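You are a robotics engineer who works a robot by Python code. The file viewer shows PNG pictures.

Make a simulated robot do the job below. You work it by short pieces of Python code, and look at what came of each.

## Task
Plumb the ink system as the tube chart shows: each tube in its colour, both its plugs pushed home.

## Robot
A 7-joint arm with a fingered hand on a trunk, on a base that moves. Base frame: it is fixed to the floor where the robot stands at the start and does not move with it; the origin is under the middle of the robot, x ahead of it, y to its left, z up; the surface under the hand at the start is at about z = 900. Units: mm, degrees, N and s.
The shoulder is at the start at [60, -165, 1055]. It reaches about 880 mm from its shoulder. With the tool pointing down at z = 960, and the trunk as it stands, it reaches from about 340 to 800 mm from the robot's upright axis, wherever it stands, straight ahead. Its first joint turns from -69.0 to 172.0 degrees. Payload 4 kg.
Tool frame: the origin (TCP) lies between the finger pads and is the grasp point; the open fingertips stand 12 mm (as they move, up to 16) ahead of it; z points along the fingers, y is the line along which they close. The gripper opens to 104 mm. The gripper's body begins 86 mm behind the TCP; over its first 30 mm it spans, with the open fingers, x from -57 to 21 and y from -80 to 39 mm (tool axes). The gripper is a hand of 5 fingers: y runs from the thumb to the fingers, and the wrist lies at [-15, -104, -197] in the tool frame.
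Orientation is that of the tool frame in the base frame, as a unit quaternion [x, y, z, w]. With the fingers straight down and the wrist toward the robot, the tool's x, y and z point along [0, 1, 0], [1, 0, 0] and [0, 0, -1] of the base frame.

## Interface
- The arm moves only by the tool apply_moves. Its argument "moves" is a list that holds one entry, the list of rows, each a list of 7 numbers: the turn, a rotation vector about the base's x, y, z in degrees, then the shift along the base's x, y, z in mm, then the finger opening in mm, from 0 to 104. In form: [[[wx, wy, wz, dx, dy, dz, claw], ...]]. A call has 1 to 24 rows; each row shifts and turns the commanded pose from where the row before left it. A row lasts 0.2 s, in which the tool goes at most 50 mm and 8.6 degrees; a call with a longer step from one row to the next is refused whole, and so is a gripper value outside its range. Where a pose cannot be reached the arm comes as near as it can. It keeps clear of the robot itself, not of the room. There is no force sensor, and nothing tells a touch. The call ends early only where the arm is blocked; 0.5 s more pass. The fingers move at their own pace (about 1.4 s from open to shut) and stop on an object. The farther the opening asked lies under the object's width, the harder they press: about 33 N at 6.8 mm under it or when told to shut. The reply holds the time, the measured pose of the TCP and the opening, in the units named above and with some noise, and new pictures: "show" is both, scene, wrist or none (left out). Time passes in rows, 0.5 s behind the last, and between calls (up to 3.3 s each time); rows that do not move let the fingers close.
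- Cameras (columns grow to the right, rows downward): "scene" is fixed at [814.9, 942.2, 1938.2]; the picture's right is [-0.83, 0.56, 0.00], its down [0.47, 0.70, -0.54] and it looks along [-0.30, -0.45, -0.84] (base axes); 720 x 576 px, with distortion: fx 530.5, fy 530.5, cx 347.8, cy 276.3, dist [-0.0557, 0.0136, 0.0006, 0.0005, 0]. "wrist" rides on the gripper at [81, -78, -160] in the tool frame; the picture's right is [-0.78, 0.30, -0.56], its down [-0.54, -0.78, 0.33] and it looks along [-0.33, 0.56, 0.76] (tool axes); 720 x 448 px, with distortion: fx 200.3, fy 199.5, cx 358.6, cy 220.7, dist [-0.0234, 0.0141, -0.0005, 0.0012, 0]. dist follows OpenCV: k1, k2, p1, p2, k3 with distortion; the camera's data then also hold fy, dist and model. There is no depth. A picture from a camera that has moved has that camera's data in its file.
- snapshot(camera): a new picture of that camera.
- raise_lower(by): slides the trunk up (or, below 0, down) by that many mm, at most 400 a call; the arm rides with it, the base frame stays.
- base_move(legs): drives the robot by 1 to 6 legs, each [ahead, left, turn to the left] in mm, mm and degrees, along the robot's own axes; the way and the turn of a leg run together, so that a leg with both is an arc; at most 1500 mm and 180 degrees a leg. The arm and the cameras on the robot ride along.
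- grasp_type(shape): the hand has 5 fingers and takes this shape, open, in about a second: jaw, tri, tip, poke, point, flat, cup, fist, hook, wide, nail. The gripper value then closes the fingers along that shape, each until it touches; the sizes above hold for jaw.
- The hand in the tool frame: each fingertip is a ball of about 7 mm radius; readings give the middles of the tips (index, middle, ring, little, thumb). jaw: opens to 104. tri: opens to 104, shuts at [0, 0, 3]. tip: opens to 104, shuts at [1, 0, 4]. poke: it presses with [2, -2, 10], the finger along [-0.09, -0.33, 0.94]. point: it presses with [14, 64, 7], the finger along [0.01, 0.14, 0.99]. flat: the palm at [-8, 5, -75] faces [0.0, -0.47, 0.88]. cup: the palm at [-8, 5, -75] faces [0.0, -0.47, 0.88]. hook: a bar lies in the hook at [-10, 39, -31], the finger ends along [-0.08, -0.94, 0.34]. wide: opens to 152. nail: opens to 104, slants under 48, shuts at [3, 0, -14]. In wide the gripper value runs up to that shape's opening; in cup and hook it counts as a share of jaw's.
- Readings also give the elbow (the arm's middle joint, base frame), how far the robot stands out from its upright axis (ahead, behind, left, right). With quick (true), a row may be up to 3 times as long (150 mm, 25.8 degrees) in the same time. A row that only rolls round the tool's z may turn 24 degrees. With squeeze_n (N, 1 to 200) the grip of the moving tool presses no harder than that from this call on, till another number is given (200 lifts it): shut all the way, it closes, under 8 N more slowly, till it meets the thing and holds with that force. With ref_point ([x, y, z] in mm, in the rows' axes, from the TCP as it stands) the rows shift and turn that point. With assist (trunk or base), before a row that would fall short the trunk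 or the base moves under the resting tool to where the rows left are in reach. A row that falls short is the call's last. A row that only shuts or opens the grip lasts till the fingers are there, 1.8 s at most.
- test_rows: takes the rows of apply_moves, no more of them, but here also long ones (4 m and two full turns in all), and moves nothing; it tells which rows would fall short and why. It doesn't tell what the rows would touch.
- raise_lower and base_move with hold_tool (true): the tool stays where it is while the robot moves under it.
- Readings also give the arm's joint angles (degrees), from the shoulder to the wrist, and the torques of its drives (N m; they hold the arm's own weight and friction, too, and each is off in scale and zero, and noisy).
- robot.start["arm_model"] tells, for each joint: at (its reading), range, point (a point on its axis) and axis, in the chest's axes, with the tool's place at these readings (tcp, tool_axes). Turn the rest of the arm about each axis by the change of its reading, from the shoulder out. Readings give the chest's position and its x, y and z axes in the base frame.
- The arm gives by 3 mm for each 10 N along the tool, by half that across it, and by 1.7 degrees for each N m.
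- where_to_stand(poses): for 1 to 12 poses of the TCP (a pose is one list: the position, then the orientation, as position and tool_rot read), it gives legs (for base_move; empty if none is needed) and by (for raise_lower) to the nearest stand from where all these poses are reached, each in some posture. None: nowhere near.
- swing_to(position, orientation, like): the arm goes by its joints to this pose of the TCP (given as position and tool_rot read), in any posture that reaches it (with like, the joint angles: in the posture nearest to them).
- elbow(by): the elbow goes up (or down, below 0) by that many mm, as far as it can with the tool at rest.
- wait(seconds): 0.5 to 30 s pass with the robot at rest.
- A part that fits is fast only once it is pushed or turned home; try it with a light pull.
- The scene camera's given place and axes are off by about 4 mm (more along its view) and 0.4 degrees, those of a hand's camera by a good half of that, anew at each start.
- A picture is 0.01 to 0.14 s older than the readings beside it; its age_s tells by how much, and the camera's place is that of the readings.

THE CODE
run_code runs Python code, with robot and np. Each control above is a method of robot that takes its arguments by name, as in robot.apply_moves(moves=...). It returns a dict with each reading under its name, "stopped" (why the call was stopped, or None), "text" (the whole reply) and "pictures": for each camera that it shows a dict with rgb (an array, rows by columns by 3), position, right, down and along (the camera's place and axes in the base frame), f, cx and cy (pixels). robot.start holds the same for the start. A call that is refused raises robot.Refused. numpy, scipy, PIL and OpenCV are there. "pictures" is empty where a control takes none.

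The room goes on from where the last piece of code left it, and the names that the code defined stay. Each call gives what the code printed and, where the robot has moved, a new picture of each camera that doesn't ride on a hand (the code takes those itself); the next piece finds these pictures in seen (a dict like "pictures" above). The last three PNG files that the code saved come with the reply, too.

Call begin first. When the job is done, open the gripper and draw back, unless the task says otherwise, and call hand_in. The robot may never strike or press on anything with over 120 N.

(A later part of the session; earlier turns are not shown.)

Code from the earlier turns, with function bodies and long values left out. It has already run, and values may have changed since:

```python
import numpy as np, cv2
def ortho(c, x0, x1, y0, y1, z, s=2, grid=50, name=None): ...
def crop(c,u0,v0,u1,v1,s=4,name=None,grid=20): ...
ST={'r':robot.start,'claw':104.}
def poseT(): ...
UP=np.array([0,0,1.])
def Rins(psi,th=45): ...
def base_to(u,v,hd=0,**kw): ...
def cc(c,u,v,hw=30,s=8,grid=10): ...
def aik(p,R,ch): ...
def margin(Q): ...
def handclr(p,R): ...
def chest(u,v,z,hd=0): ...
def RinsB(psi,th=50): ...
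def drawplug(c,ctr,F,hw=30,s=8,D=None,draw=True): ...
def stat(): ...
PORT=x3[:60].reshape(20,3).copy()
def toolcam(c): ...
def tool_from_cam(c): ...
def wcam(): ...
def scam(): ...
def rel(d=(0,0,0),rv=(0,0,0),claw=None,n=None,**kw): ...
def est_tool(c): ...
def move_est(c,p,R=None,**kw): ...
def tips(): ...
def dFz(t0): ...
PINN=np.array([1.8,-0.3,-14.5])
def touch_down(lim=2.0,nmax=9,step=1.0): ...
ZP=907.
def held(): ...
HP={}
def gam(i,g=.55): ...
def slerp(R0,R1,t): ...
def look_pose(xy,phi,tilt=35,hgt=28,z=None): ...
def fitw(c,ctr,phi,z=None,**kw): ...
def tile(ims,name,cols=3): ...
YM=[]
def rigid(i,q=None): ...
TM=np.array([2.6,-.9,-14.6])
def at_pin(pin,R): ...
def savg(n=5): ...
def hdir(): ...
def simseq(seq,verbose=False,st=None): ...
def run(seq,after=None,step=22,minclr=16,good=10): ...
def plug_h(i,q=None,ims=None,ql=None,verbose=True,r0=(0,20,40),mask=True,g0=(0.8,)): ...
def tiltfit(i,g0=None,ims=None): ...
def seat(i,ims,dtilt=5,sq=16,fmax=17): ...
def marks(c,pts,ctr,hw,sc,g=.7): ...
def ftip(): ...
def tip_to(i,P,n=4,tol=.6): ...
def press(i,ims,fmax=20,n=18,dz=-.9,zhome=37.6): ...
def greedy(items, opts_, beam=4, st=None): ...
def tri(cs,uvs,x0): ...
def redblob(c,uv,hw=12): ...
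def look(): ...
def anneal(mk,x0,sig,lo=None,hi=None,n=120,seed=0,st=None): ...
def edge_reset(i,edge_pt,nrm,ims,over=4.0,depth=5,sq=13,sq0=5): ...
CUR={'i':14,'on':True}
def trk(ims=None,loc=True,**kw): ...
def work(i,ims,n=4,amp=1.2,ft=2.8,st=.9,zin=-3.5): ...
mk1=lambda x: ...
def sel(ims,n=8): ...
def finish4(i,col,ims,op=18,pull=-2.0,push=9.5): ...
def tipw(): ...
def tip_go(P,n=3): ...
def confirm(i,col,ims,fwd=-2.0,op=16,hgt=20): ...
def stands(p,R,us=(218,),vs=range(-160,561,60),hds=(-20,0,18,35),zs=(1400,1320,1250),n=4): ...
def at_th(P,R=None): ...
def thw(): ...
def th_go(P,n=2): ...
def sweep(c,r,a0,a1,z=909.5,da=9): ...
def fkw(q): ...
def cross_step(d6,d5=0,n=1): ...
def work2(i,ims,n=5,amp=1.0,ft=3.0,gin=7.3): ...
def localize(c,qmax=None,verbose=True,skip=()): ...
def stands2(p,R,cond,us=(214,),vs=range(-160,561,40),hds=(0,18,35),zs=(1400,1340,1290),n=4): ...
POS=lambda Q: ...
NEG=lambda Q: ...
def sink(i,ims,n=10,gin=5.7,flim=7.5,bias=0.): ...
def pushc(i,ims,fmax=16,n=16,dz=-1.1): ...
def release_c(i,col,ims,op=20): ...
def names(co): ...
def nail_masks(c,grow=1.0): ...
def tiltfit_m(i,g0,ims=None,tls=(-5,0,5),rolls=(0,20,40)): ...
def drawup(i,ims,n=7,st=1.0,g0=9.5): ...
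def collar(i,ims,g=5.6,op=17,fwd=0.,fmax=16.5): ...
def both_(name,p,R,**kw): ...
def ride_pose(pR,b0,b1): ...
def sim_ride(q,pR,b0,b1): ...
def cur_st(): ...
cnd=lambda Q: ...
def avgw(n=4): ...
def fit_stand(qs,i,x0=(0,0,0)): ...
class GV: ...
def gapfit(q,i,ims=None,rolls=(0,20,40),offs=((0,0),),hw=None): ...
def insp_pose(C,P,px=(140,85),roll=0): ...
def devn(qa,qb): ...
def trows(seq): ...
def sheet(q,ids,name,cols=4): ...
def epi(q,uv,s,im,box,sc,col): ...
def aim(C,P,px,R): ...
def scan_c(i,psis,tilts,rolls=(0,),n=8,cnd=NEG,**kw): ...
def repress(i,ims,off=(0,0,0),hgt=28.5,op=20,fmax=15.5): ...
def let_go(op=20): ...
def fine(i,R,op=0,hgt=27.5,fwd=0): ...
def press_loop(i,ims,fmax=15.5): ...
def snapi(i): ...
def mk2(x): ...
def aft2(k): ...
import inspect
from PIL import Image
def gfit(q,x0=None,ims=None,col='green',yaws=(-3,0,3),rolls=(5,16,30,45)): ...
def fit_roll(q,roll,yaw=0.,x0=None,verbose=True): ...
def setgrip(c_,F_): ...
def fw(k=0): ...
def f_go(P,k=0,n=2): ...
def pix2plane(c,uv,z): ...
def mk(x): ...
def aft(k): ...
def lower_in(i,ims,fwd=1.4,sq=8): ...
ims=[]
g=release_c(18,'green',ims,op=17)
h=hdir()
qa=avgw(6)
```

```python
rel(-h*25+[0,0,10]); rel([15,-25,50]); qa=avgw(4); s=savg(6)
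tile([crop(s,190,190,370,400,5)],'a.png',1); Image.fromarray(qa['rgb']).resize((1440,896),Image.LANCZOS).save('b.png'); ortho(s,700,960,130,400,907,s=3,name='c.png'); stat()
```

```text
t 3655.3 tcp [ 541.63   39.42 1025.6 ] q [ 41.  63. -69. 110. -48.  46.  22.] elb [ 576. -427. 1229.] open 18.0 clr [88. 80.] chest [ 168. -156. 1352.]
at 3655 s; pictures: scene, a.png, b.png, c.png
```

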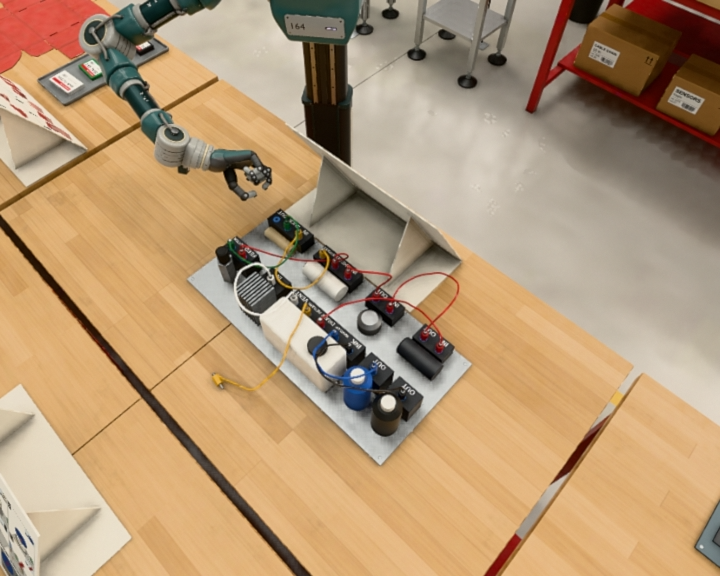

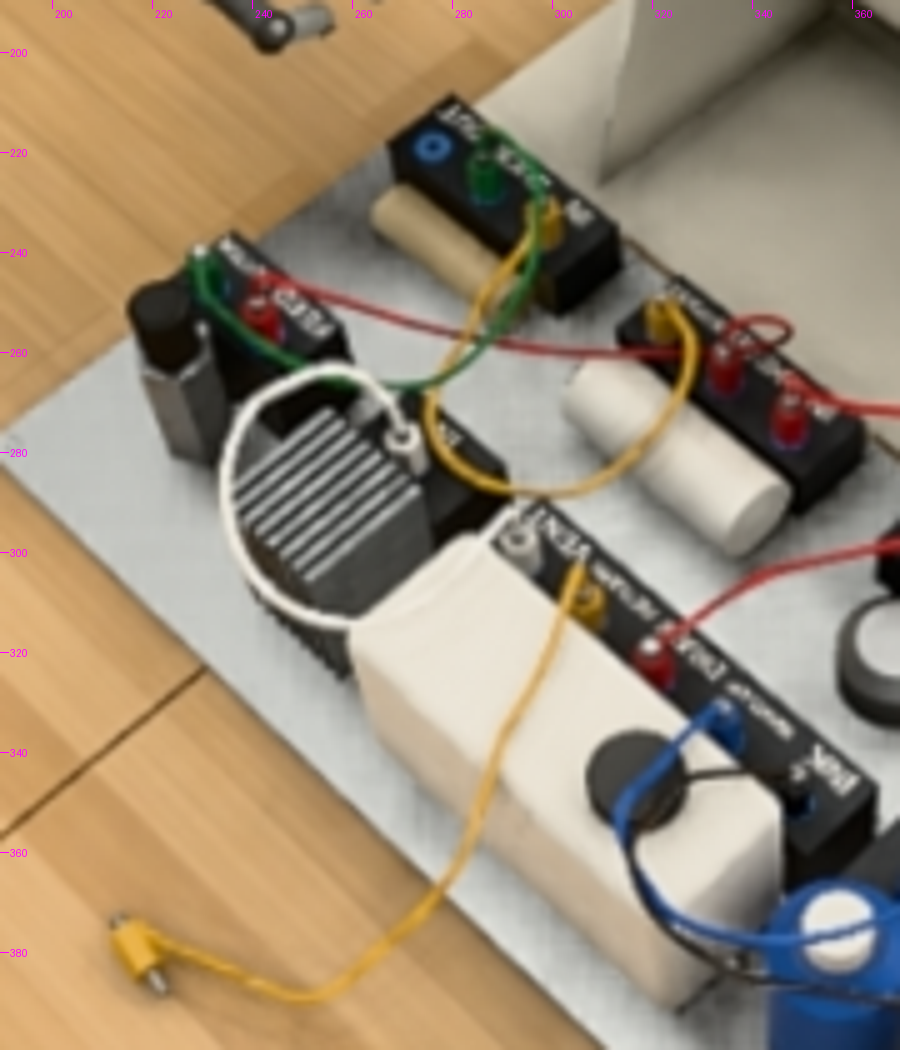

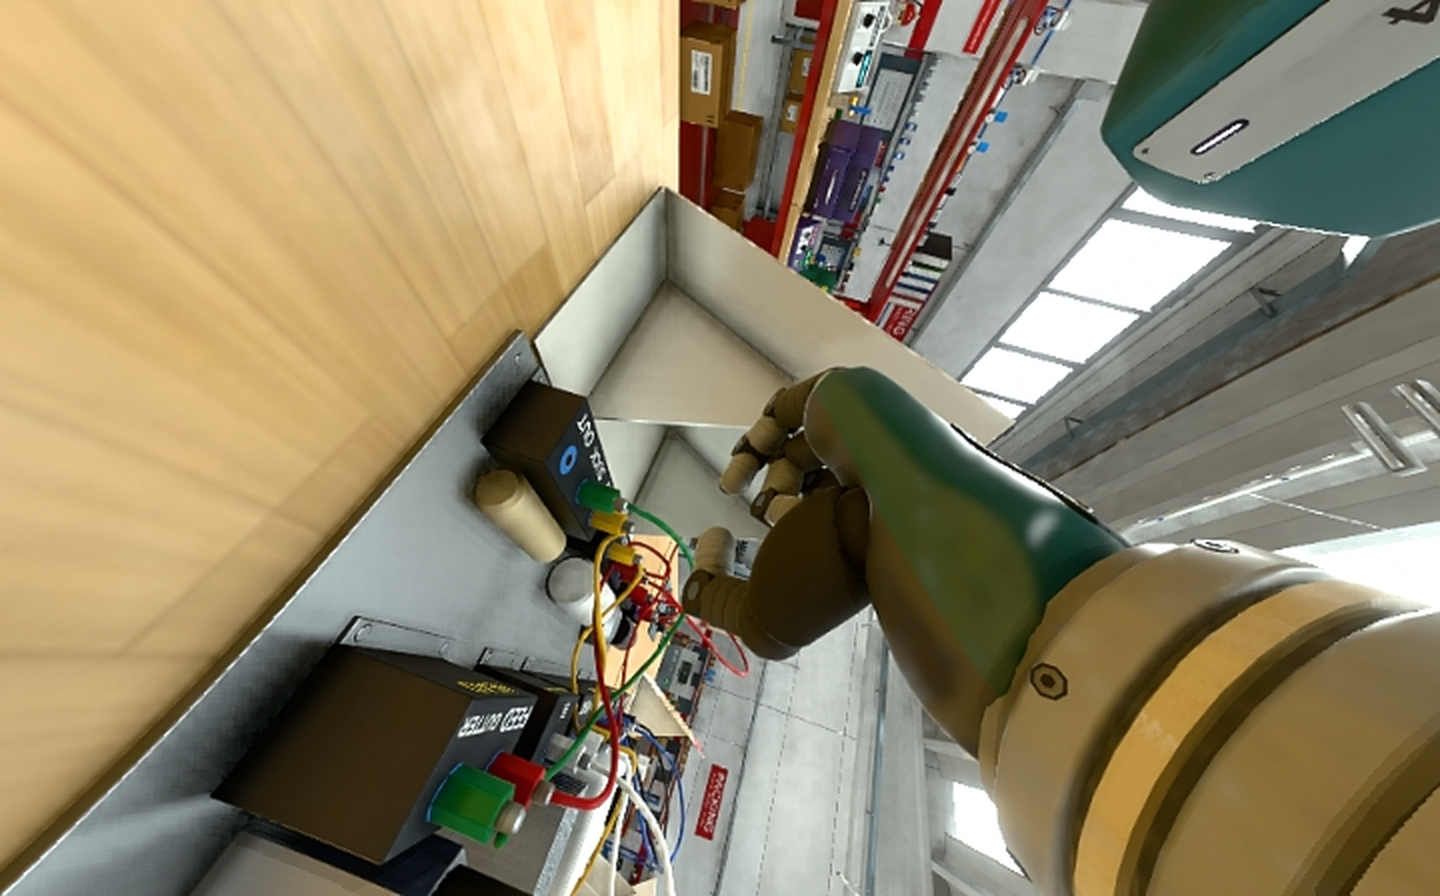

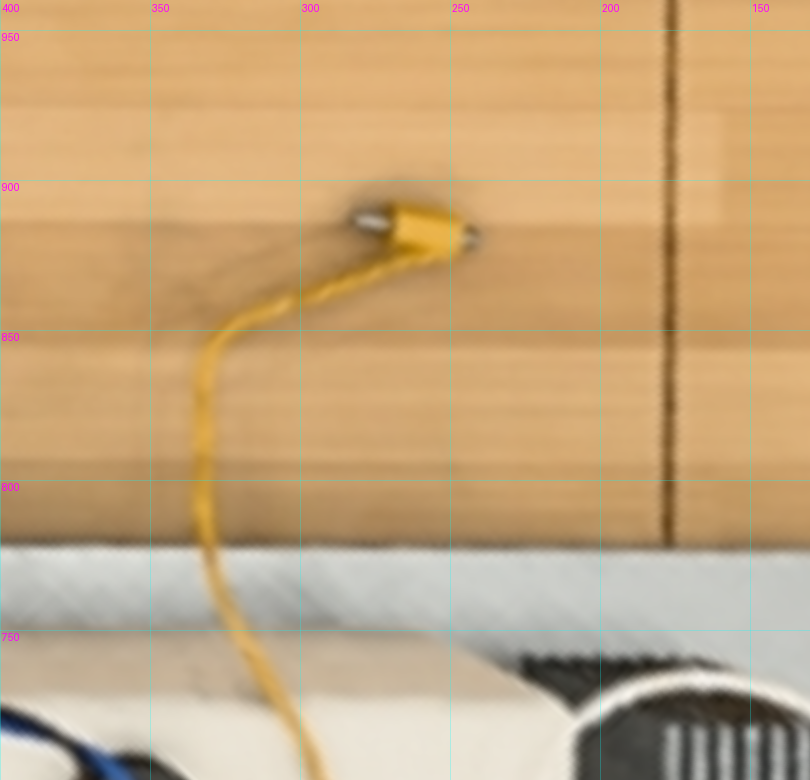

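```python
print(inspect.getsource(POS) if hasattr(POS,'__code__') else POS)
P2=lambda Q:(Q[:,5]>8)&(Q[:,4]>-75)&(Q[:,0]>-10)
for xy,ph in (((884,260),82),((884,260),60),((884,260),110),((860,250),140),((825,230),170),((815,230),200)):
    R=Rins(ph,34); p=np.r_[xy,907.]-R@PINN; a,b=handclr(p,R); print(xy,'phi',ph,'hand',a.min().round(),b.min().round())
    o=stands2(p,R,P2,us=(214,),vs=range(-40,561,60),hds=(18,35),zs=(1400,1340,1290),n=4)
R=RinsB(88,60); p=PORT[19]+27*UP-R@TM; print('19'); o=stands2(p,R,POS,us=(150,214),vs=range(-160,120,40),hds=(35,),zs=(1400,1340),n=28)
```

```text
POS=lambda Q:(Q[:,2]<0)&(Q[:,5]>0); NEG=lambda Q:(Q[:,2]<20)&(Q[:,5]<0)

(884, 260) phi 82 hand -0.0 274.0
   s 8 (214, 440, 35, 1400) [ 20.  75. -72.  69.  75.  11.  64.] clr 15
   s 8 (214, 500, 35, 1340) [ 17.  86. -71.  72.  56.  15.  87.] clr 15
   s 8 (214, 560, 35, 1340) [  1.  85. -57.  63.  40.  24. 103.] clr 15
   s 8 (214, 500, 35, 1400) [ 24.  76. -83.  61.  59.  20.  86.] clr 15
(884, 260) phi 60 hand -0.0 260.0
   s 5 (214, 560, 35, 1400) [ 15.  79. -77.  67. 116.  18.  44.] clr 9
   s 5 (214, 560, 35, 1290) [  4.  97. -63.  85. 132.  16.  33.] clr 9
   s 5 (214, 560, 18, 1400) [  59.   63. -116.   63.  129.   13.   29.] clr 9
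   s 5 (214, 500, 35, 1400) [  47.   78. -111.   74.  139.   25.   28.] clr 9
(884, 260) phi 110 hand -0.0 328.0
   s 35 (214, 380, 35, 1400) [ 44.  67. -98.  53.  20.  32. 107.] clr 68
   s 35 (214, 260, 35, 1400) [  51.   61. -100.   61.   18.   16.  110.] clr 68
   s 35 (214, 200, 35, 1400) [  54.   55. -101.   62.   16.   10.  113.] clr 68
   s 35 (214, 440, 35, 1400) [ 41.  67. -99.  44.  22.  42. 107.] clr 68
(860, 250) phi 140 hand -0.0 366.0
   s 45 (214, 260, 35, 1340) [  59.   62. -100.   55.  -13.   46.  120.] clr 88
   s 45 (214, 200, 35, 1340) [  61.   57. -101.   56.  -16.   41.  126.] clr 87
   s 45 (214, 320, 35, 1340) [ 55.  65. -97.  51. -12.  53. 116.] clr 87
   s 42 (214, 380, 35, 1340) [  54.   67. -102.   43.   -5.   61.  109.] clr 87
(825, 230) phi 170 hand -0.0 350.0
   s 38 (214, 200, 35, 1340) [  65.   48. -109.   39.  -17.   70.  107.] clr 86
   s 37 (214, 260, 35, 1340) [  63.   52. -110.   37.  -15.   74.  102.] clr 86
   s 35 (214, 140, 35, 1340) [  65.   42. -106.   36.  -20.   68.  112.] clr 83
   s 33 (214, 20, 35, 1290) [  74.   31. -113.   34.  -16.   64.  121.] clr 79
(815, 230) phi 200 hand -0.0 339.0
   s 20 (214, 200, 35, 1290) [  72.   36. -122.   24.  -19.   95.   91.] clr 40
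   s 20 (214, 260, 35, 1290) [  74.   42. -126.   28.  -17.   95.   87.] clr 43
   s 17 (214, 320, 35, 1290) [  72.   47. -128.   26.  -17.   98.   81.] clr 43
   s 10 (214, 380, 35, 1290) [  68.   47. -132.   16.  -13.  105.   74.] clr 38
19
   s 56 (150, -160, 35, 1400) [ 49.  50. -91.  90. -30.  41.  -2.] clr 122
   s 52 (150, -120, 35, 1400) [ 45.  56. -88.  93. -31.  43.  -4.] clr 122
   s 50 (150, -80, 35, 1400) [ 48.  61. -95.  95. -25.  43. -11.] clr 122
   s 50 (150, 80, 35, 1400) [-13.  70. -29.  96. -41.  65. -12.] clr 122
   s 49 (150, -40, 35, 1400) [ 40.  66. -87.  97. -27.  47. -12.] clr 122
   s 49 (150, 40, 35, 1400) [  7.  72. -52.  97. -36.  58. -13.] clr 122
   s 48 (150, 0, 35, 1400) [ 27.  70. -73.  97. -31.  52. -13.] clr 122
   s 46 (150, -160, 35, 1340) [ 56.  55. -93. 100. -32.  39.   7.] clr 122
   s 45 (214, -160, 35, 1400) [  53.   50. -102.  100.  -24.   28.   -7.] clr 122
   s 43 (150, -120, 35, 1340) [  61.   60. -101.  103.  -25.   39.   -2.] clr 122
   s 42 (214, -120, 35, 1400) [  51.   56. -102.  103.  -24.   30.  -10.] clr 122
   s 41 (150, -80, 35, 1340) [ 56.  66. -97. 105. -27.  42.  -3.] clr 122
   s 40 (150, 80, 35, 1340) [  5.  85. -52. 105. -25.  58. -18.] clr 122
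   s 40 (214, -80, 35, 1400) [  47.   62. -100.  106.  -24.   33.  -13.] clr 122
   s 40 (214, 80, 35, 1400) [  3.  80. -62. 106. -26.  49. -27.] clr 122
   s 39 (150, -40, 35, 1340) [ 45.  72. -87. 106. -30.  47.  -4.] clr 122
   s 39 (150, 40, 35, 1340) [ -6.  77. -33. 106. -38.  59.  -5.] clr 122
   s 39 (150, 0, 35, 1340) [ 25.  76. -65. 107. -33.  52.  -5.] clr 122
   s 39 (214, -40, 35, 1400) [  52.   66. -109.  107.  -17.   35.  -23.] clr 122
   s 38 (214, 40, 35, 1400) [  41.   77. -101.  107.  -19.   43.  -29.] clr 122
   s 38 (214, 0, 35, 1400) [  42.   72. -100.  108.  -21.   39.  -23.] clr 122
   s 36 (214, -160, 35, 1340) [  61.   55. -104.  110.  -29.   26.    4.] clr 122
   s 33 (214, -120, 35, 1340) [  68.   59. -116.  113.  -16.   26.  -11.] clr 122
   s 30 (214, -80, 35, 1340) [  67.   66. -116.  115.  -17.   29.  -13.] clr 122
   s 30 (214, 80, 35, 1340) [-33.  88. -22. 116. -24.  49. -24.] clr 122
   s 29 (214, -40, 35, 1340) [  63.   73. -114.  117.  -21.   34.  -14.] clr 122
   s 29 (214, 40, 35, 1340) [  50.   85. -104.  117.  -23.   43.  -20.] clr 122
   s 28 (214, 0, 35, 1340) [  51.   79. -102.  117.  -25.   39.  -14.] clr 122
at 3655 s; pictures: none, as the robot has not moved
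```

```python
R0=poseT()[1]; Ra=Rins(112,28)
s1=[at_pin([600,-50,1060],R0),('b',200,-130,35,1400),at_pin([700,-140,1100],slerp(R0,Ra,.35)),at_pin([790,-200,1130],slerp(R0,Ra,.7)),at_pin([850,-240,1140],Ra)]
sc,st=simseq(s1,True); print(sc)
cl,fc,pR=sim_ride(st[0],st[1],st[2],(214,390,1400,35)); print(cl,fc,pR[0])
for hp,tl in ((100,30),(100,26),(95,24),(105,32)):
    s2=[at_pin([884,250,1020],Rins(105,28)),look_pose([884,260],hp,tl),at_pin([884,257,907],Rins(hp,tl))]
    print(hp,tl); simseq(s2,True,st=(st[0],pR,(214,390,1400,35)))
```

```text
[ 600.  -50. 1060.] q[ 40.  73. -63. 104. -36.  60.  12.] clr 104 fing 85 marg 36 j6 50 err 0.0 score 23.5
   ('b', 200, -130, 35, 1400) q[ 32.  75. -66. 107. -35.  54.   3.] clr 155 fing 0 marg 37 j6 54 err 0.0 score 23.5
   [ 700. -140. 1100.] q[ 25.  89. -65.  98.   6.  53.  20.] clr 157 fing 129 marg 39 j6 53 err 0.0 score 23.5
   [ 790. -200. 1130.] q[ 23.  98. -61.  98.  19.  33.  65.] clr 220 fing 179 marg 46 j6 33 err 0.0 score 23.5
   [ 850. -240. 1140.] q[-15. 109. -26.  93.   2.  20. 134.] clr 275 fing 214 marg 38 j6 19 err 0.0 score 23.4
23.821203642159077
191.48837012655122 155.81076566581905 [ 862.32  284.95 1126.35]
100 30
   [ 884.  250. 1020.] q[-62. 109.   1.  80.  54.  22.  88.] clr 139 fing 93 marg 4 j6 16 err 0.1 score 5.6
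   [872. 255. 935.] q[-62.  99.  10.  82.  21.   8. 111.] clr 124 fing 93 marg 4 j6 8 err 45.5 score -100.0
100 26
   [ 884.  250. 1020.] q[-62. 109.   1.  80.  54.  22.  88.] clr 139 fing 93 marg 4 j6 16 err 0.1 score 5.6
   [871. 257. 935.] q[-62. 106.   2.  80.  47.  16.  92.] clr 126 fing 87 marg 4 j6 16 err 28.8 score -100.0
95 24
   [ 884.  250. 1020.] q[-62. 109.   1.  80.  54.  22.  88.] clr 139 fing 93 marg 4 j6 16 err 0.1 score 5.6
   [871. 259. 935.] q[-65. 118.  -9.  83.  90.  25.  64.] clr 120 fing 86 marg 1 j6 25 err 20.4 score -100.0
105 32
   [ 884.  250. 1020.] q[-62. 109.   1.  80.  54.  22.  88.] clr 139 fing 93 marg 4 j6 16 err 0.1 score 5.6
   [872. 253. 935.] q[-62. 102.   5.  80.  30.  10. 106.] clr 124 fing 85 marg 4 j6 10 err 61.2 score -100.0
at 3655 s; pictures: none, as the robot has not moved
```

```python
s1=[at_pin([600,-60,1040],R0),('b',200,-130,35,1400),at_pin([700,-150,1030],slerp(R0,Ra,.35)),at_pin([790,-220,1030],slerp(R0,Ra,.7)),at_pin([865,-240,1030],Ra)]
sc,st=simseq(s1,True); print(sc)
cl,fc,pR=sim_ride(st[0],st[1],st[2],(214,390,1400,35)); print(cl,fc,pR[0])
ch=chest(214,390,1400,35)
for hp,tl in ((100,30),(100,26),(95,24),(105,32)):
    Q,E=aik(*at_pin([884,257,907],Rins(hp,tl)),ch); k=P2(Q); print(hp,tl); print(np.c_[Q[k],margin(Q[k]),E[k][:,2]][::3].round())
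    s2=[look_pose([884,260],hp,tl),at_pin([884,257,907],Rins(hp,tl))]
    simseq(s2,True,st=(st[0],pR,(214,390,1400,35)))
```

```text
   [ 600.  -60. 1040.] q[ 37.  73. -64. 102. -36.  60.   9.] clr 107 fing 82 marg 37 j6 50 err 0.0 score 23.5
   ('b', 200, -130, 35, 1400) q[ 30.  74. -66. 104. -34.  55.  -1.] clr 136 fing 0 marg 40 j6 55 err 0.0 score 23.5
   [ 700. -150. 1030.] q[ 20.  81. -65.  88.   5.  56.  14.] clr 125 fing 107 marg 42 j6 55 err 0.0 score 23.5
   [ 790. -220. 1030.] q[ 20.  87. -66.  85.  24.  39.  53.] clr 147 fing 106 marg 56 j6 39 err 0.0 score 23.7
   [ 865. -240. 1030.] q[ 42.  84. -76.  80. -34.  21. 152.] clr 173 fing 112 marg 20 j6 20 err 0.1 score 23.1
23.598240177401188
142.0937158010156 91.79357536220799 [ 877.32  284.95 1016.35]
100 30
[[  56.   14.  116.   64.  162.   78.  108.    2. 1209.]
 [  64.   19.  129.   64.  149.   74.   98.   15. 1249.]
 [  71.   25.  142.   64.  137.   69.   90.    5. 1286.]
 [  67.   68. -134.   64.   65.   24.   79.   13. 1331.]
 [  43.   72.  -96.   64.   33.   17.   97.   51. 1306.]
 [  16.   69.  -55.   64.  -17.   15.  133.   39. 1273.]
 [   1.   62.  -26.   64.  -56.   21.  158.   14. 1234.]]
   [872. 255. 935.] q[ 19.  76. -63.  72.  -2.  12. 123.] clr 68 fing 28 marg 29 j6 12 err 0.1 score 22.0
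   [884. 257. 907.] q[ 22.  70. -64.  64.  -4.  15. 123.] clr 52 fing -1 marg 49 j6 15 err 0.0 score 23.1
100 26
[[  56.   12.  114.   67.  162.   76.  106.    2. 1210.]
 [  64.   16.  127.   67.  150.   72.   97.   14. 1251.]
 [  72.   23.  140.   67.  138.   66.   88.    7. 1290.]
 [  66.   69. -129.   67.   66.   17.   73.   18. 1334.]
 [  38.   72.  -87.   67.   20.   10.  105.   60. 1305.]
 [  11.   69.  -47.   67.  -46.   13.  156.   16. 1268.]]
   [871. 257. 935.] q[ 24.  77. -68.  75. -14.   7. 135.] clr 70 fing 27 marg 24 j6 7 err 0.1 score 15.6
   [884. 257. 907.] q[ 23.  71. -66.  67. -15.  10. 133.] clr 53 fing -1 marg 39 j6 10 err 0.0 score 20.0
95 24
[[  58.    9.  116.   71.  162.   72.  106.    2. 1218.]
 [  67.   15.  129.   71.  151.   68.   96.   13. 1262.]
 [  74.   22.  141.   71.  141.   62.   86.    6. 1302.]
 [  65.   71. -126.   71.   90.   12.   49.   21. 1337.]]
   [871. 259. 935.] q[ 39.  79. -87.  79. -33.  -2. 160.] clr 66 fing 27 marg 12 j6 2 err 0.1 score 9.4
   [884. 257. 907.] q[ 26.  73. -71.  71. -39.   2. 161.] clr 48 fing -0 marg 11 j6 2 err 0.2 score 9.0
105 32
[[  -0.   52.   -6.   58.  -72.   37.  155.   17. 1190.]
 [  58.   19.  123.   58.  153.   79.  102.   11. 1227.]
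 [  66.   25.  136.   58.  139.   74.   95.   11. 1262.]
 [  69.   63. -144.   58.   64.   34.   85.    3. 1328.]
 [  53.   69. -113.   58.   38.   27.   96.   34. 1310.]
 [  29.   69.  -75.   58.    5.   23.  116.   56. 1283.]
 [  11.   65.  -42.   58.  -30.   25.  137.   35. 1250.]
 [   2.   58.  -18.   58.  -58.   32.  150.   22. 1214.]]
   [872. 253. 935.] q[ 22.  75. -66.  67.  -1.  20. 121.] clr 75 fing 28 marg 32 j6 19 err 0.1 score 23.2
   [884. 257. 907.] q[ 24.  69. -67.  58.  -3.  23. 121.] clr 53 fing -0 marg 51 j6 23 err 0.0 score 23.3
at 3655 s; pictures: none, as the robot has not moved
```

```python
Ra=Rins(112,34)
s1=[at_pin([600,-60,1040],R0),('b',200,-130,35,1400),at_pin([700,-150,1030],slerp(R0,Ra,.35)),at_pin([790,-220,1030],slerp(R0,Ra,.7)),at_pin([865,-240,1035],Ra)]
sc,st=simseq(s1,True); print(sc); rel(claw=40)
if sc>15: print(run(s1))
st=cur_st(); print(sim_ride(st[0],st[1],st[2],(214,390,1400,35))[:2])
```

```text
[ 600.  -60. 1040.] q[ 37.  73. -64. 102. -36.  60.   9.] clr 107 fing 82 marg 37 j6 50 err 0.0 score 23.5
   ('b', 200, -130, 35, 1400) q[ 30.  74. -66. 104. -34.  55.  -1.] clr 136 fing 0 marg 40 j6 55 err 0.0 score 23.5
   [ 700. -150. 1030.] q[ 21.  80. -65.  86.   3.  60.  17.] clr 125 fing 106 marg 42 j6 55 err 0.0 score 23.5
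   [ 790. -220. 1030.] q[ 21.  85. -68.  80.  21.  45.  58.] clr 146 fing 104 marg 56 j6 45 err 0.0 score 23.7
   [ 865. -240. 1035.] q[ 40.  84. -76.  77. -20.  26. 141.] clr 169 fing 112 marg 31 j6 26 err 0.0 score 23.3
23.805131035175606
t 3668.4 tcp [ 860.62 -232.06 1021.1 ] q [ 38.  85. -73.  79. -22.  25. 143.] elb [ 564. -488. 1361.] open 40.8 clr [178. 127.] chest [ 205. -135. 1396.]
True
(np.float64(139.96237136841717), np.float64(87.9689616061749))
at 3668 s; pictures: scene
```

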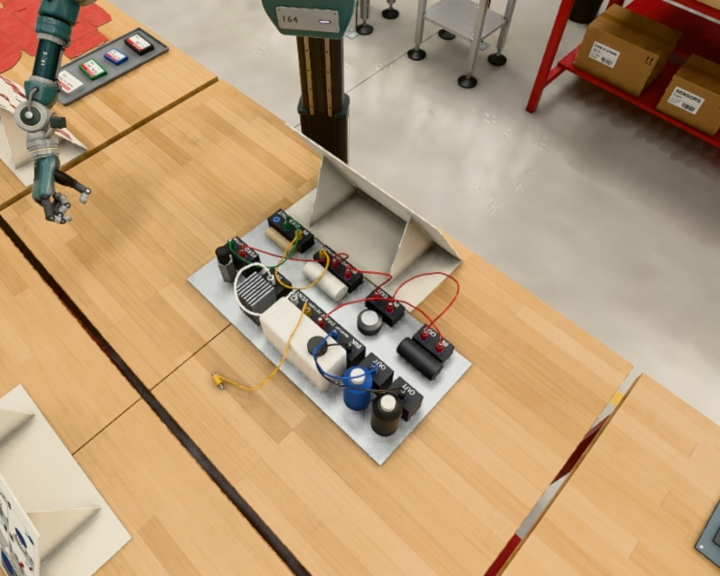

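```python
print(base_to(208,375,35)); stat()
s2=[look_pose([884,260],104,33,hgt=36)]; print(simseq(s2,True)[0])
if simseq(s2)[0]>12: print(run(s2))
CUR.update(i=19,col='yellow',tube=False); c=wcam()
ctr,F,x,rs=fitw(c,np.array([884,260,ZP]),82,span=8,dphi=(-12,0,12)); print(ctr,x,rs)
tile([Image.fromarray(c['rgb']),drawplug(c,ctr,F,40,6),cc(c,360,255,40,6)],'a.png',3)
```

```text
(np.float64(211.89670074063375), np.float64(370.0539396023697), 35.599999999999994)
t 3671.5 tcp [ 876.2   272.19 1020.3 ] q [ 38.  85. -73.  79. -22.  25. 143.] elb [ 582.   17. 1361.] open 40.8 clr [147.  91.] chest [ 217.  366. 1397.]
   [869. 251. 943.] q[ 23.  77. -67.  71.   1.  17. 121.] clr 74 fing 36 marg 36 j6 17 err 0.0 score 23.3
23.71645130676717
t 3674.1 tcp [867.81 259.08 929.1 ] q [ 22.  78. -66.  74.   1.  15. 121.] elb [ 583.   27. 1313.] open 40.8 clr [75. 37.] chest [ 218.  367. 1397.]
True
[883.11 260.81 907.  ] [883.11 260.81  79.85  -2.71] 10.402736118145887
at 3674 s; pictures: scene, a.png
```

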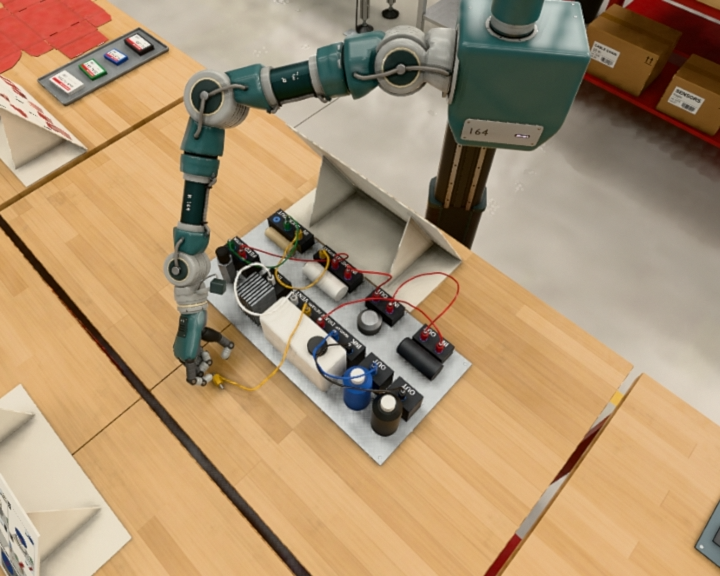

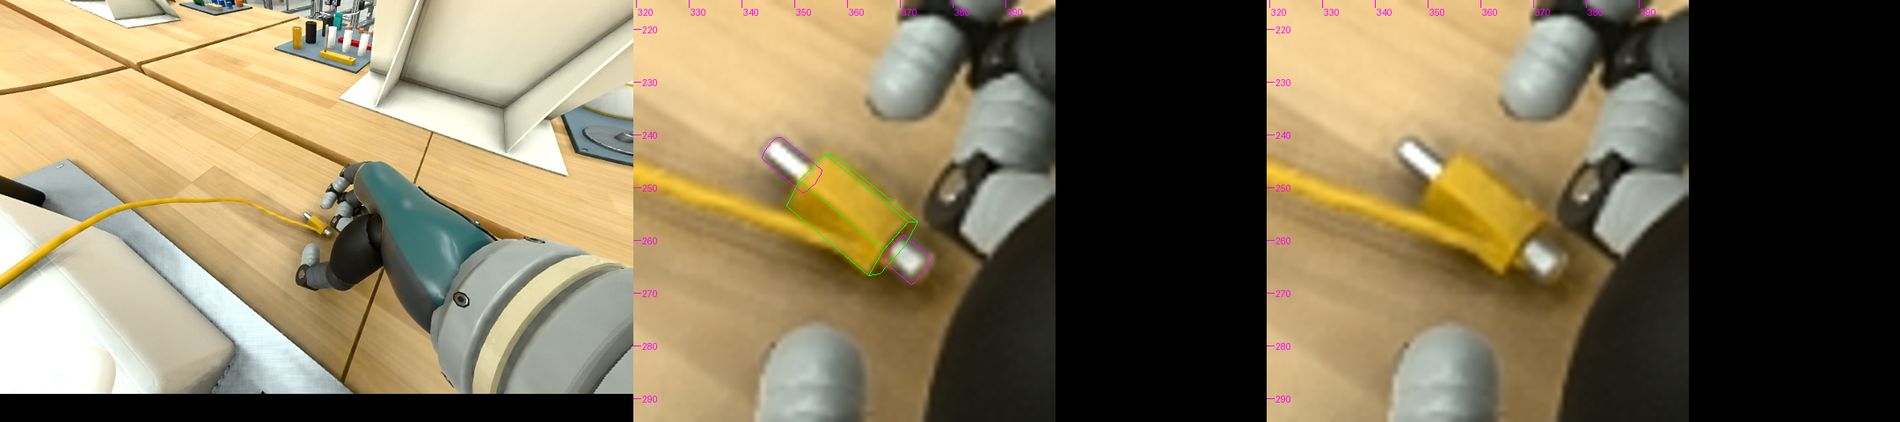

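```python
def pick_fixed(ctr,phi,R,back=2.,op=32,sq=10,fz=3.5):
    ims=[]; YM.clear()
    c=wcam(); ctr,F,x,rs=fitw(c,ctr,phi,span=3,dphi=(-6,0,6)); g=ctr-back*F[:,0]-R@PINN
    move_est(c,g+[0,0,22],R,claw=op); rel(); move_est(wcam(),g+[0,0,8],R); c=wcam(); ctr,F,x,rs=fitw(c,ctr,x[2],span=2); print(x,rs); ims.append(drawplug(c,ctr,F,36,5))
    p,Rr=tool_from_cam(c); e=(ctr-back*F[:,0]-(p+Rr@PINN))*[1,1,0]; rel(e*.8+[0,0,-2.5]); L=touch_down(fz,9); c=wcam(); p,Rr=est_tool(c); print('touch',L,(p+Rr@PINN).round(1)); ims.append(cc(c,360,255,36,5))
    rel(claw=0,squeeze_n=sq); rel(n=2); print(tips()); ims.append(cc(wcam(),360,255,36,5))
    rel([0,0,12],n=3); rel(); YM.clear(); print(tips()); ims.append(cc(wcam(),360,255,36,5))
    return ims
ims=pick_fixed(ctr,80,Rins(101,33)); tile(ims,'a.png',4); stat()
```

```text
[881.92 262.2   80.07  -0.37] 11.171027674126794
touch [np.float64(0.6), np.float64(-0.3), np.float64(-0.4), np.float64(0.1), np.float64(2.8), np.float64(2.5), np.float64(5.2)] [882.7 259.5 907.5]
(11.1, [3.0, 11.8, -13.5], [2.5, -14.6, -14.7])
(7.8, [1.9, 11.0, -13.4], [2.3, -14.3, -14.2])
t 3683.8 tcp [881.68 267.31 905.3 ] q [ 23.  72. -66.  68.   2.  14. 120.] elb [ 585.   44. 1289.] open 7.8 clr [59. 13.] chest [ 217.  369. 1398.]
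at 3684 s; pictures: scene, a.png
```

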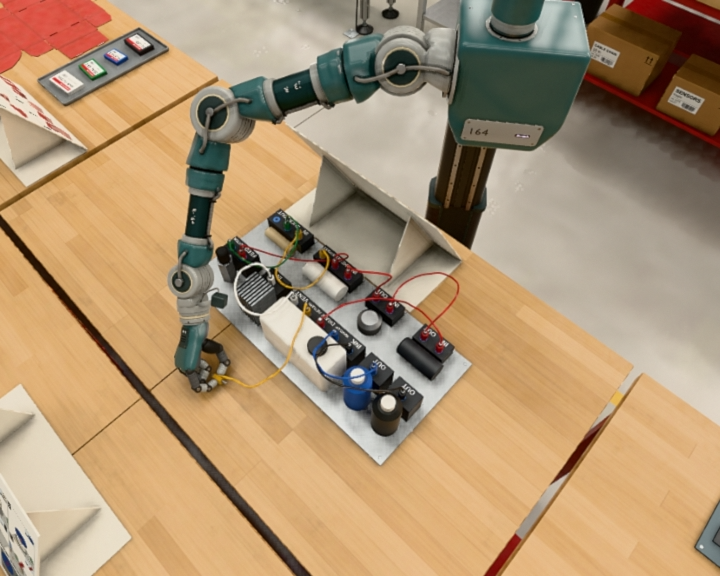

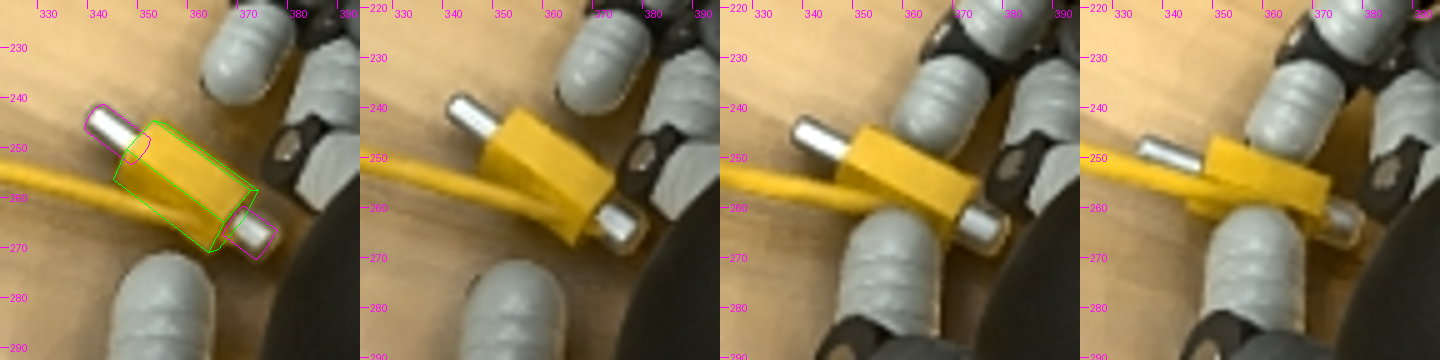

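```python
seq=[at_pin([875,260,965],Rins(108,34)),at_pin([850,250,1025],Rins(120,36))]; print(simseq(seq,True)[0]); ims=[]
def aft(k):
    c=wcam(); ims.append(gam(cc(c,350,255,60,4),.8)); return held()
print(run(seq,aft,step=20)); c=wcam(); s=scam(); ims.append(crop(s,160,280,340,410,4)); tile(ims,'a.png',3); Image.fromarray(c['rgb']).save('b.png')
```

```text
[875. 260. 965.] q[ 31.  77. -73.  70.  -4.  22. 126.] clr 97 fing 58 marg 46 j6 22 err 0.1 score 23.4
   [ 850.  250. 1025.] q[ 35.  85. -74.  74. -11.  35. 128.] clr 113 fing 70 marg 44 j6 28 err 0.0 score 23.5
23.856615901388047
t 3686.3 tcp [ 847.28  255.06 1012.3 ] q [ 32.  86. -71.  76. -11.  34. 128.] elb [ 576.   16. 1365.] open 7.8 clr [133.  69.] chest [ 217.  369. 1398.]
True
at 3686 s; pictures: scene, a.png, b.png
```

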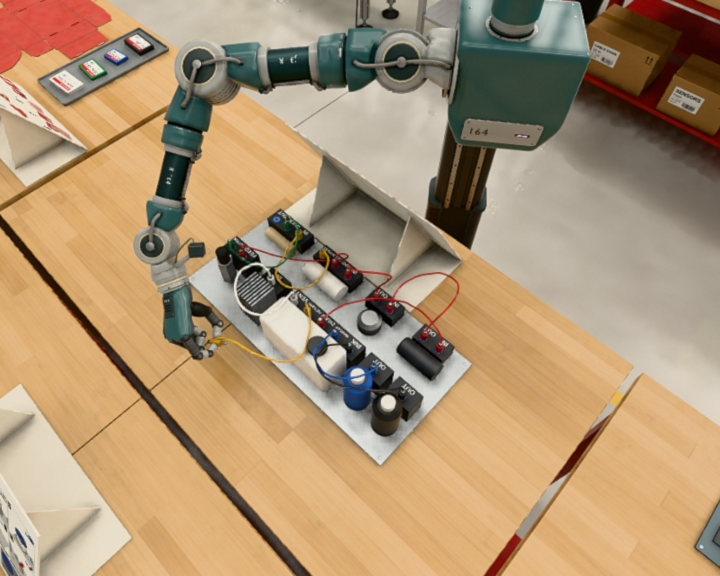

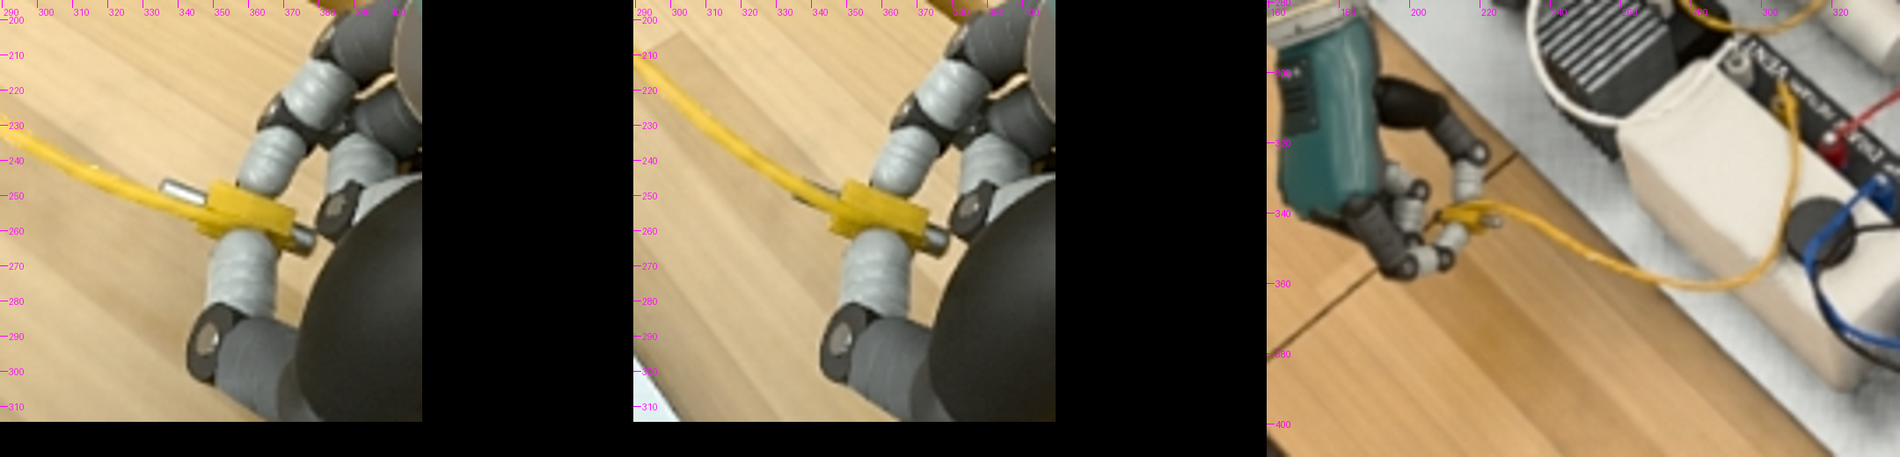

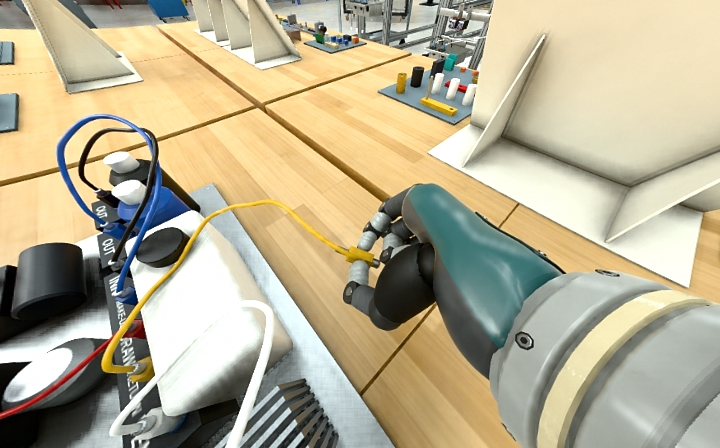

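```python
CUR['tube']=False; ims=[]; qa=avgw(3)
for r in (0,20,40):
    c_,F_,e=fit_roll(qa,r,0.,[6,-12,56]); print(r,e); setgrip(c_,F_); ims.append(gam(drawplug(toolcam(qa),c_,F_,27,9),.8))
ims.append(gam(drawplug(toolcam(qa),c_,F_,27,9,draw=False),.8)); tile(ims,'a.png',4)
s=savg(4); tile([crop(s,195,295,330,375,8),crop(qa,90,180,380,390,4)],'b.png',1)
```

```text
0 89.07126791375514
  grip: along 1.7 shallow 3.9 theta 65.3 yaw 0.0 off flats -30
    tip [23.1  -1.65 -0.79]
20 110.73975109218325
  grip: along 1.5 shallow 4.9 theta 67.8 yaw -0.0 off flats -10
    tip [23.15 -1.65 -0.81]
40 133.57838184208015
  grip: along 1.8 shallow 3.1 theta 64.1 yaw 0.0 off flats 10
    tip [23.3  -1.65 -1.02]
at 3686 s; pictures: a.png, b.png
```

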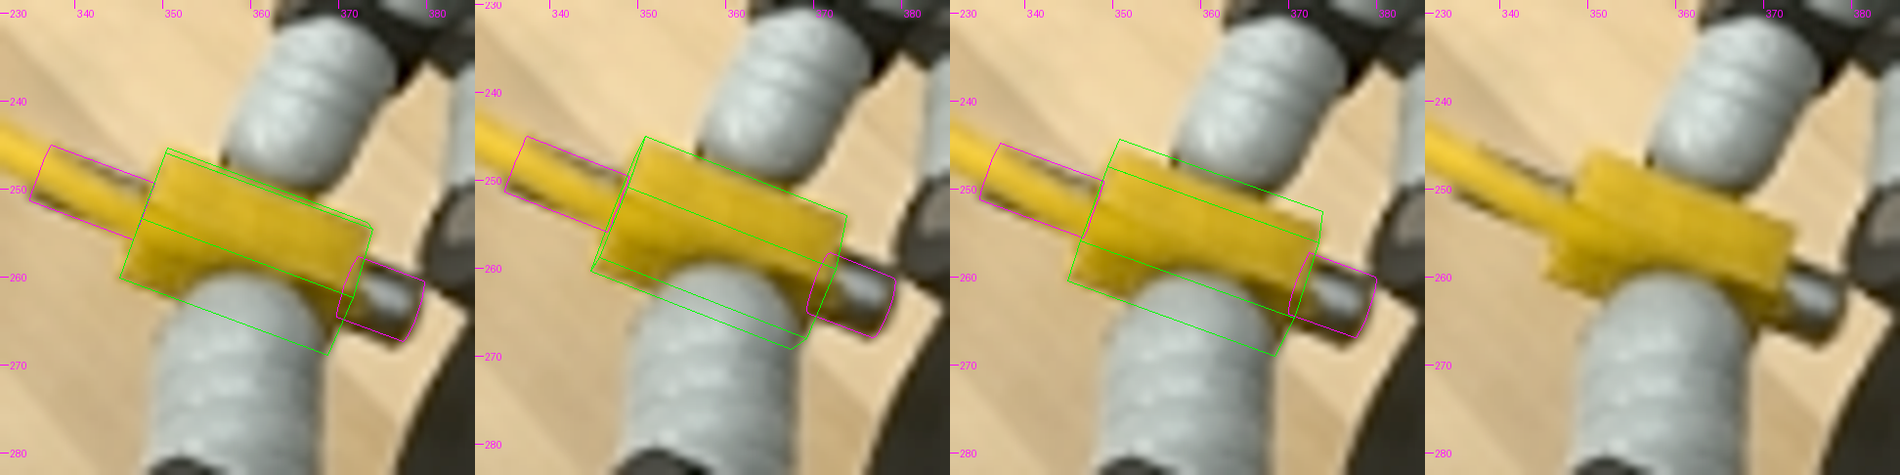

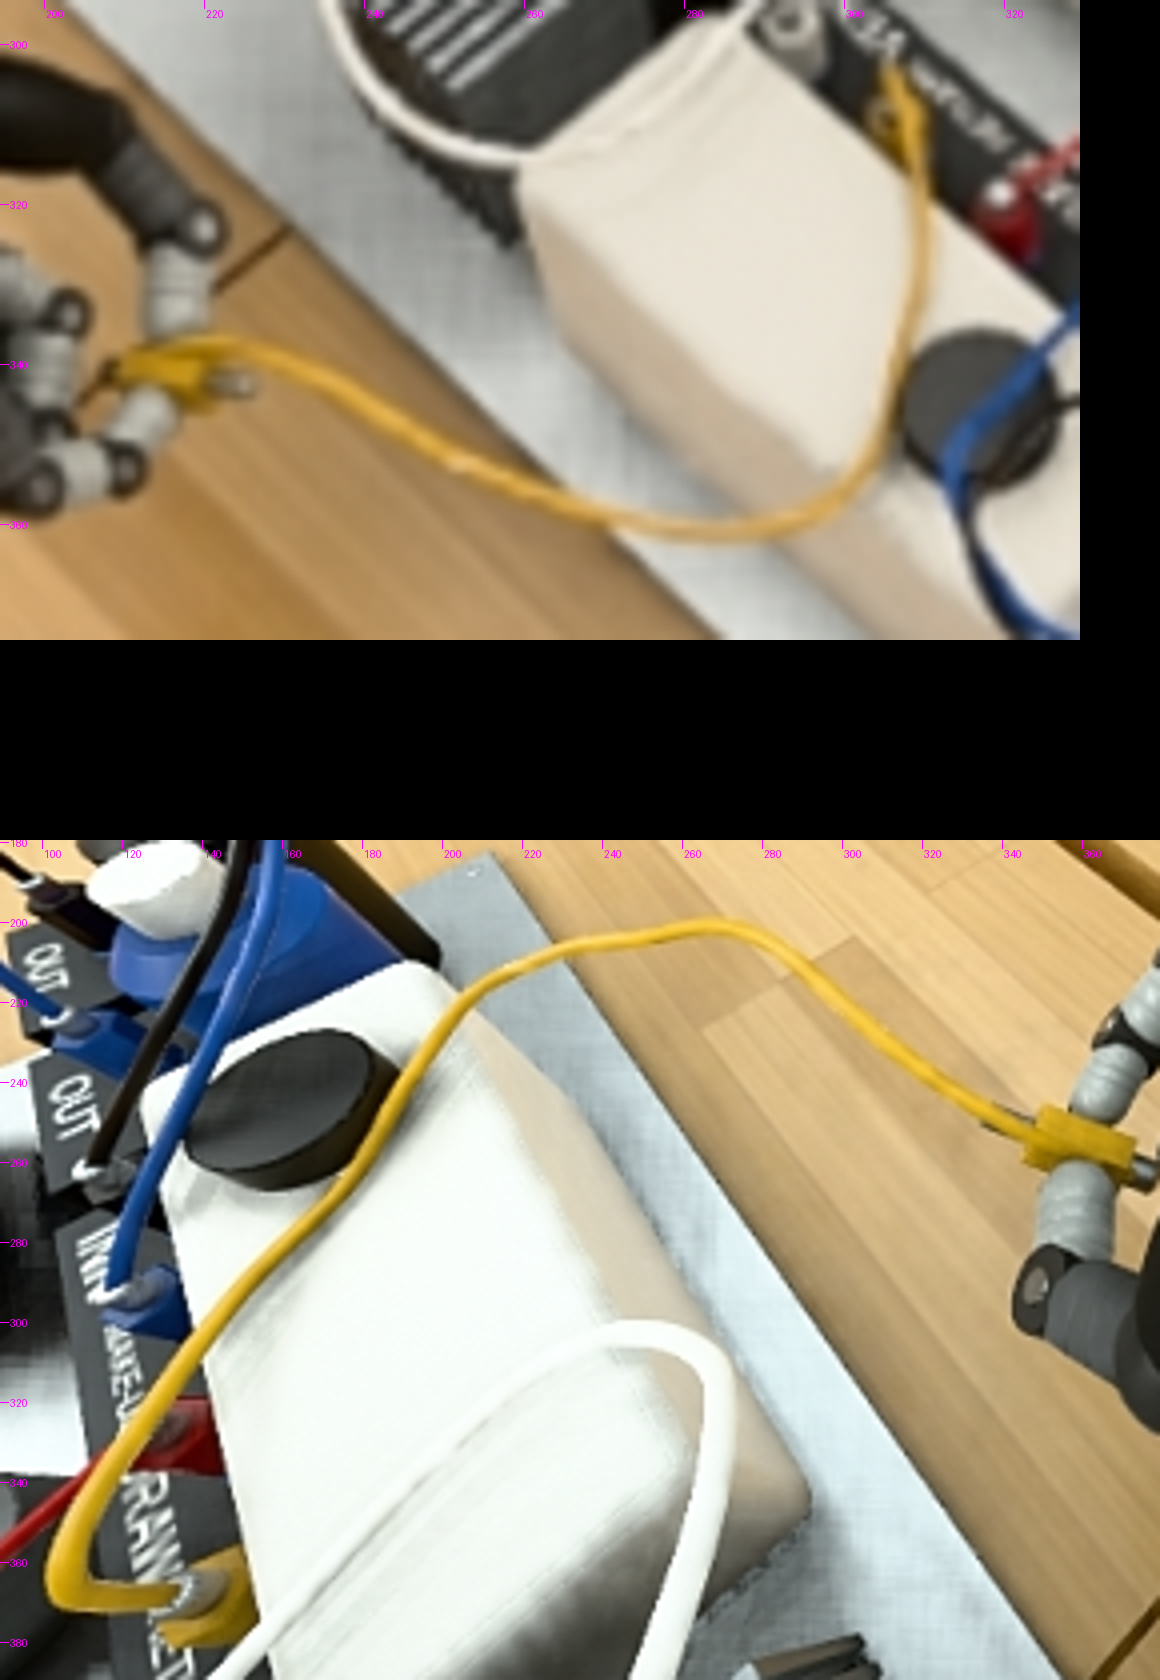

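```python
seq=[at_pin([865,235,960],Rins(125,30)),('b',214,170,35,1340),at_pin([845,180,945],Rins(160,25)),('b',214,90,35,1300),at_pin([815,125,932],Rins(196,22))]
print(simseq(seq+[at_pin([815,125,907],Rins(196,22)),at_pin([815,125,935],Rins(196,34)),at_pin([815,125,907],Rins(196,34))],True)[0])
```

```text
[865. 235. 960.] q[ 32.  75. -71.  59. -16.  40. 121.] clr 108 fing 52 marg 47 j6 38 err 0.0 score 23.6
   ('b', 214, 170, 35, 1340) q[ 62.  67. -92.  78. -53.  22. 168.] clr 97 fing 0 marg 4 j6 22 err 0.1 score 5.2
   [845. 180. 945.] q[ 55.  62. -80.  60. -44.  56. 125.] clr 88 fing 37 marg 16 j6 29 err 0.1 score 20.3
   ('b', 214, 90, 35, 1300) q[ 63.  58. -82.  65. -50.  53. 138.] clr 73 fing 0 marg 34 j6 53 err 0.0 score 23.4
   [815. 125. 932.] q[ 64.  53. -82.  53. -52.  80. 105.] clr 67 fing 24 marg 35 j6 58 err 0.0 score 23.3
   [815. 125. 907.] q[ 62.  51. -82.  49. -52.  79. 102.] clr 63 fing -1 marg 36 j6 79 err 0.0 score 23.3
   [815. 125. 935.] q[ 65.  43. -84.  34. -49.  95. 104.] clr 56 fing 14 marg 20 j6 87 err 0.0 score 23.0
   [815. 125. 907.] q[ 63.  38. -84.  25. -49.  96.  99.] clr 49 fing -0 marg 19 j6 96 err 0.1 score 22.9
5.587656329257064
at 3686 s; pictures: none, as the robot has not moved
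```

```python
seq=[at_pin([862,235,965],Rins(140,30)),('b',214,220,35,1360),at_pin([842,185,945],Rins(168,25)),('b',214,100,35,1300),at_pin([815,130,932],Rins(195,23))]
sc=simseq(seq+[at_pin([815,130,907],Rins(195,23))],True)[0]; print(sc); ims=[]
def aft(k):
    c=wcam(); ims.append(gam(cc(c,350,240,75,3),.8)); return held()
if sc>15: print(run(seq[:3],aft,step=20))
c=wcam(); s=scam(); ims.append(crop(s,160,280,340,410,3)); tile(ims,'a.png',4); Image.fromarray(c['rgb']).save('b.png')
```

```text
[862. 235. 965.] q[ 37.  69. -71.  47. -25.  58. 116.] clr 113 fing 57 marg 45 j6 43 err 0.0 score 23.5
   ('b', 214, 220, 35, 1360) q[ 51.  66. -77.  66. -41.  42. 140.] clr 105 fing 0 marg 32 j6 42 err 0.1 score 23.3
   [842. 185. 945.] q[ 51.  60. -76.  51. -43.  67. 112.] clr 98 fing 37 marg 40 j6 49 err 0.0 score 23.5
   ('b', 214, 100, 35, 1300) q[ 62.  55. -79.  60. -51.  62. 131.] clr 64 fing 0 marg 41 j6 62 err 0.0 score 23.4
   [815. 130. 932.] q[ 62.  53. -80.  53. -53.  81. 106.] clr 62 fing 24 marg 34 j6 67 err 0.0 score 23.3
   [815. 130. 907.] q[ 60.  51. -80.  49. -53.  80. 103.] clr 57 fing -1 marg 35 j6 80 err 0.0 score 23.2
23.678926583363488
t 3695.0 tcp [838.49 186.56 929.8 ] q [ 51.  62. -76.  54. -43.  65. 113.] elb [ 642.  -38. 1253.] open 8.0 clr [98. 37.] chest [ 220.  217. 1359.]
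True
at 3695 s; pictures: scene, a.png, b.png
```

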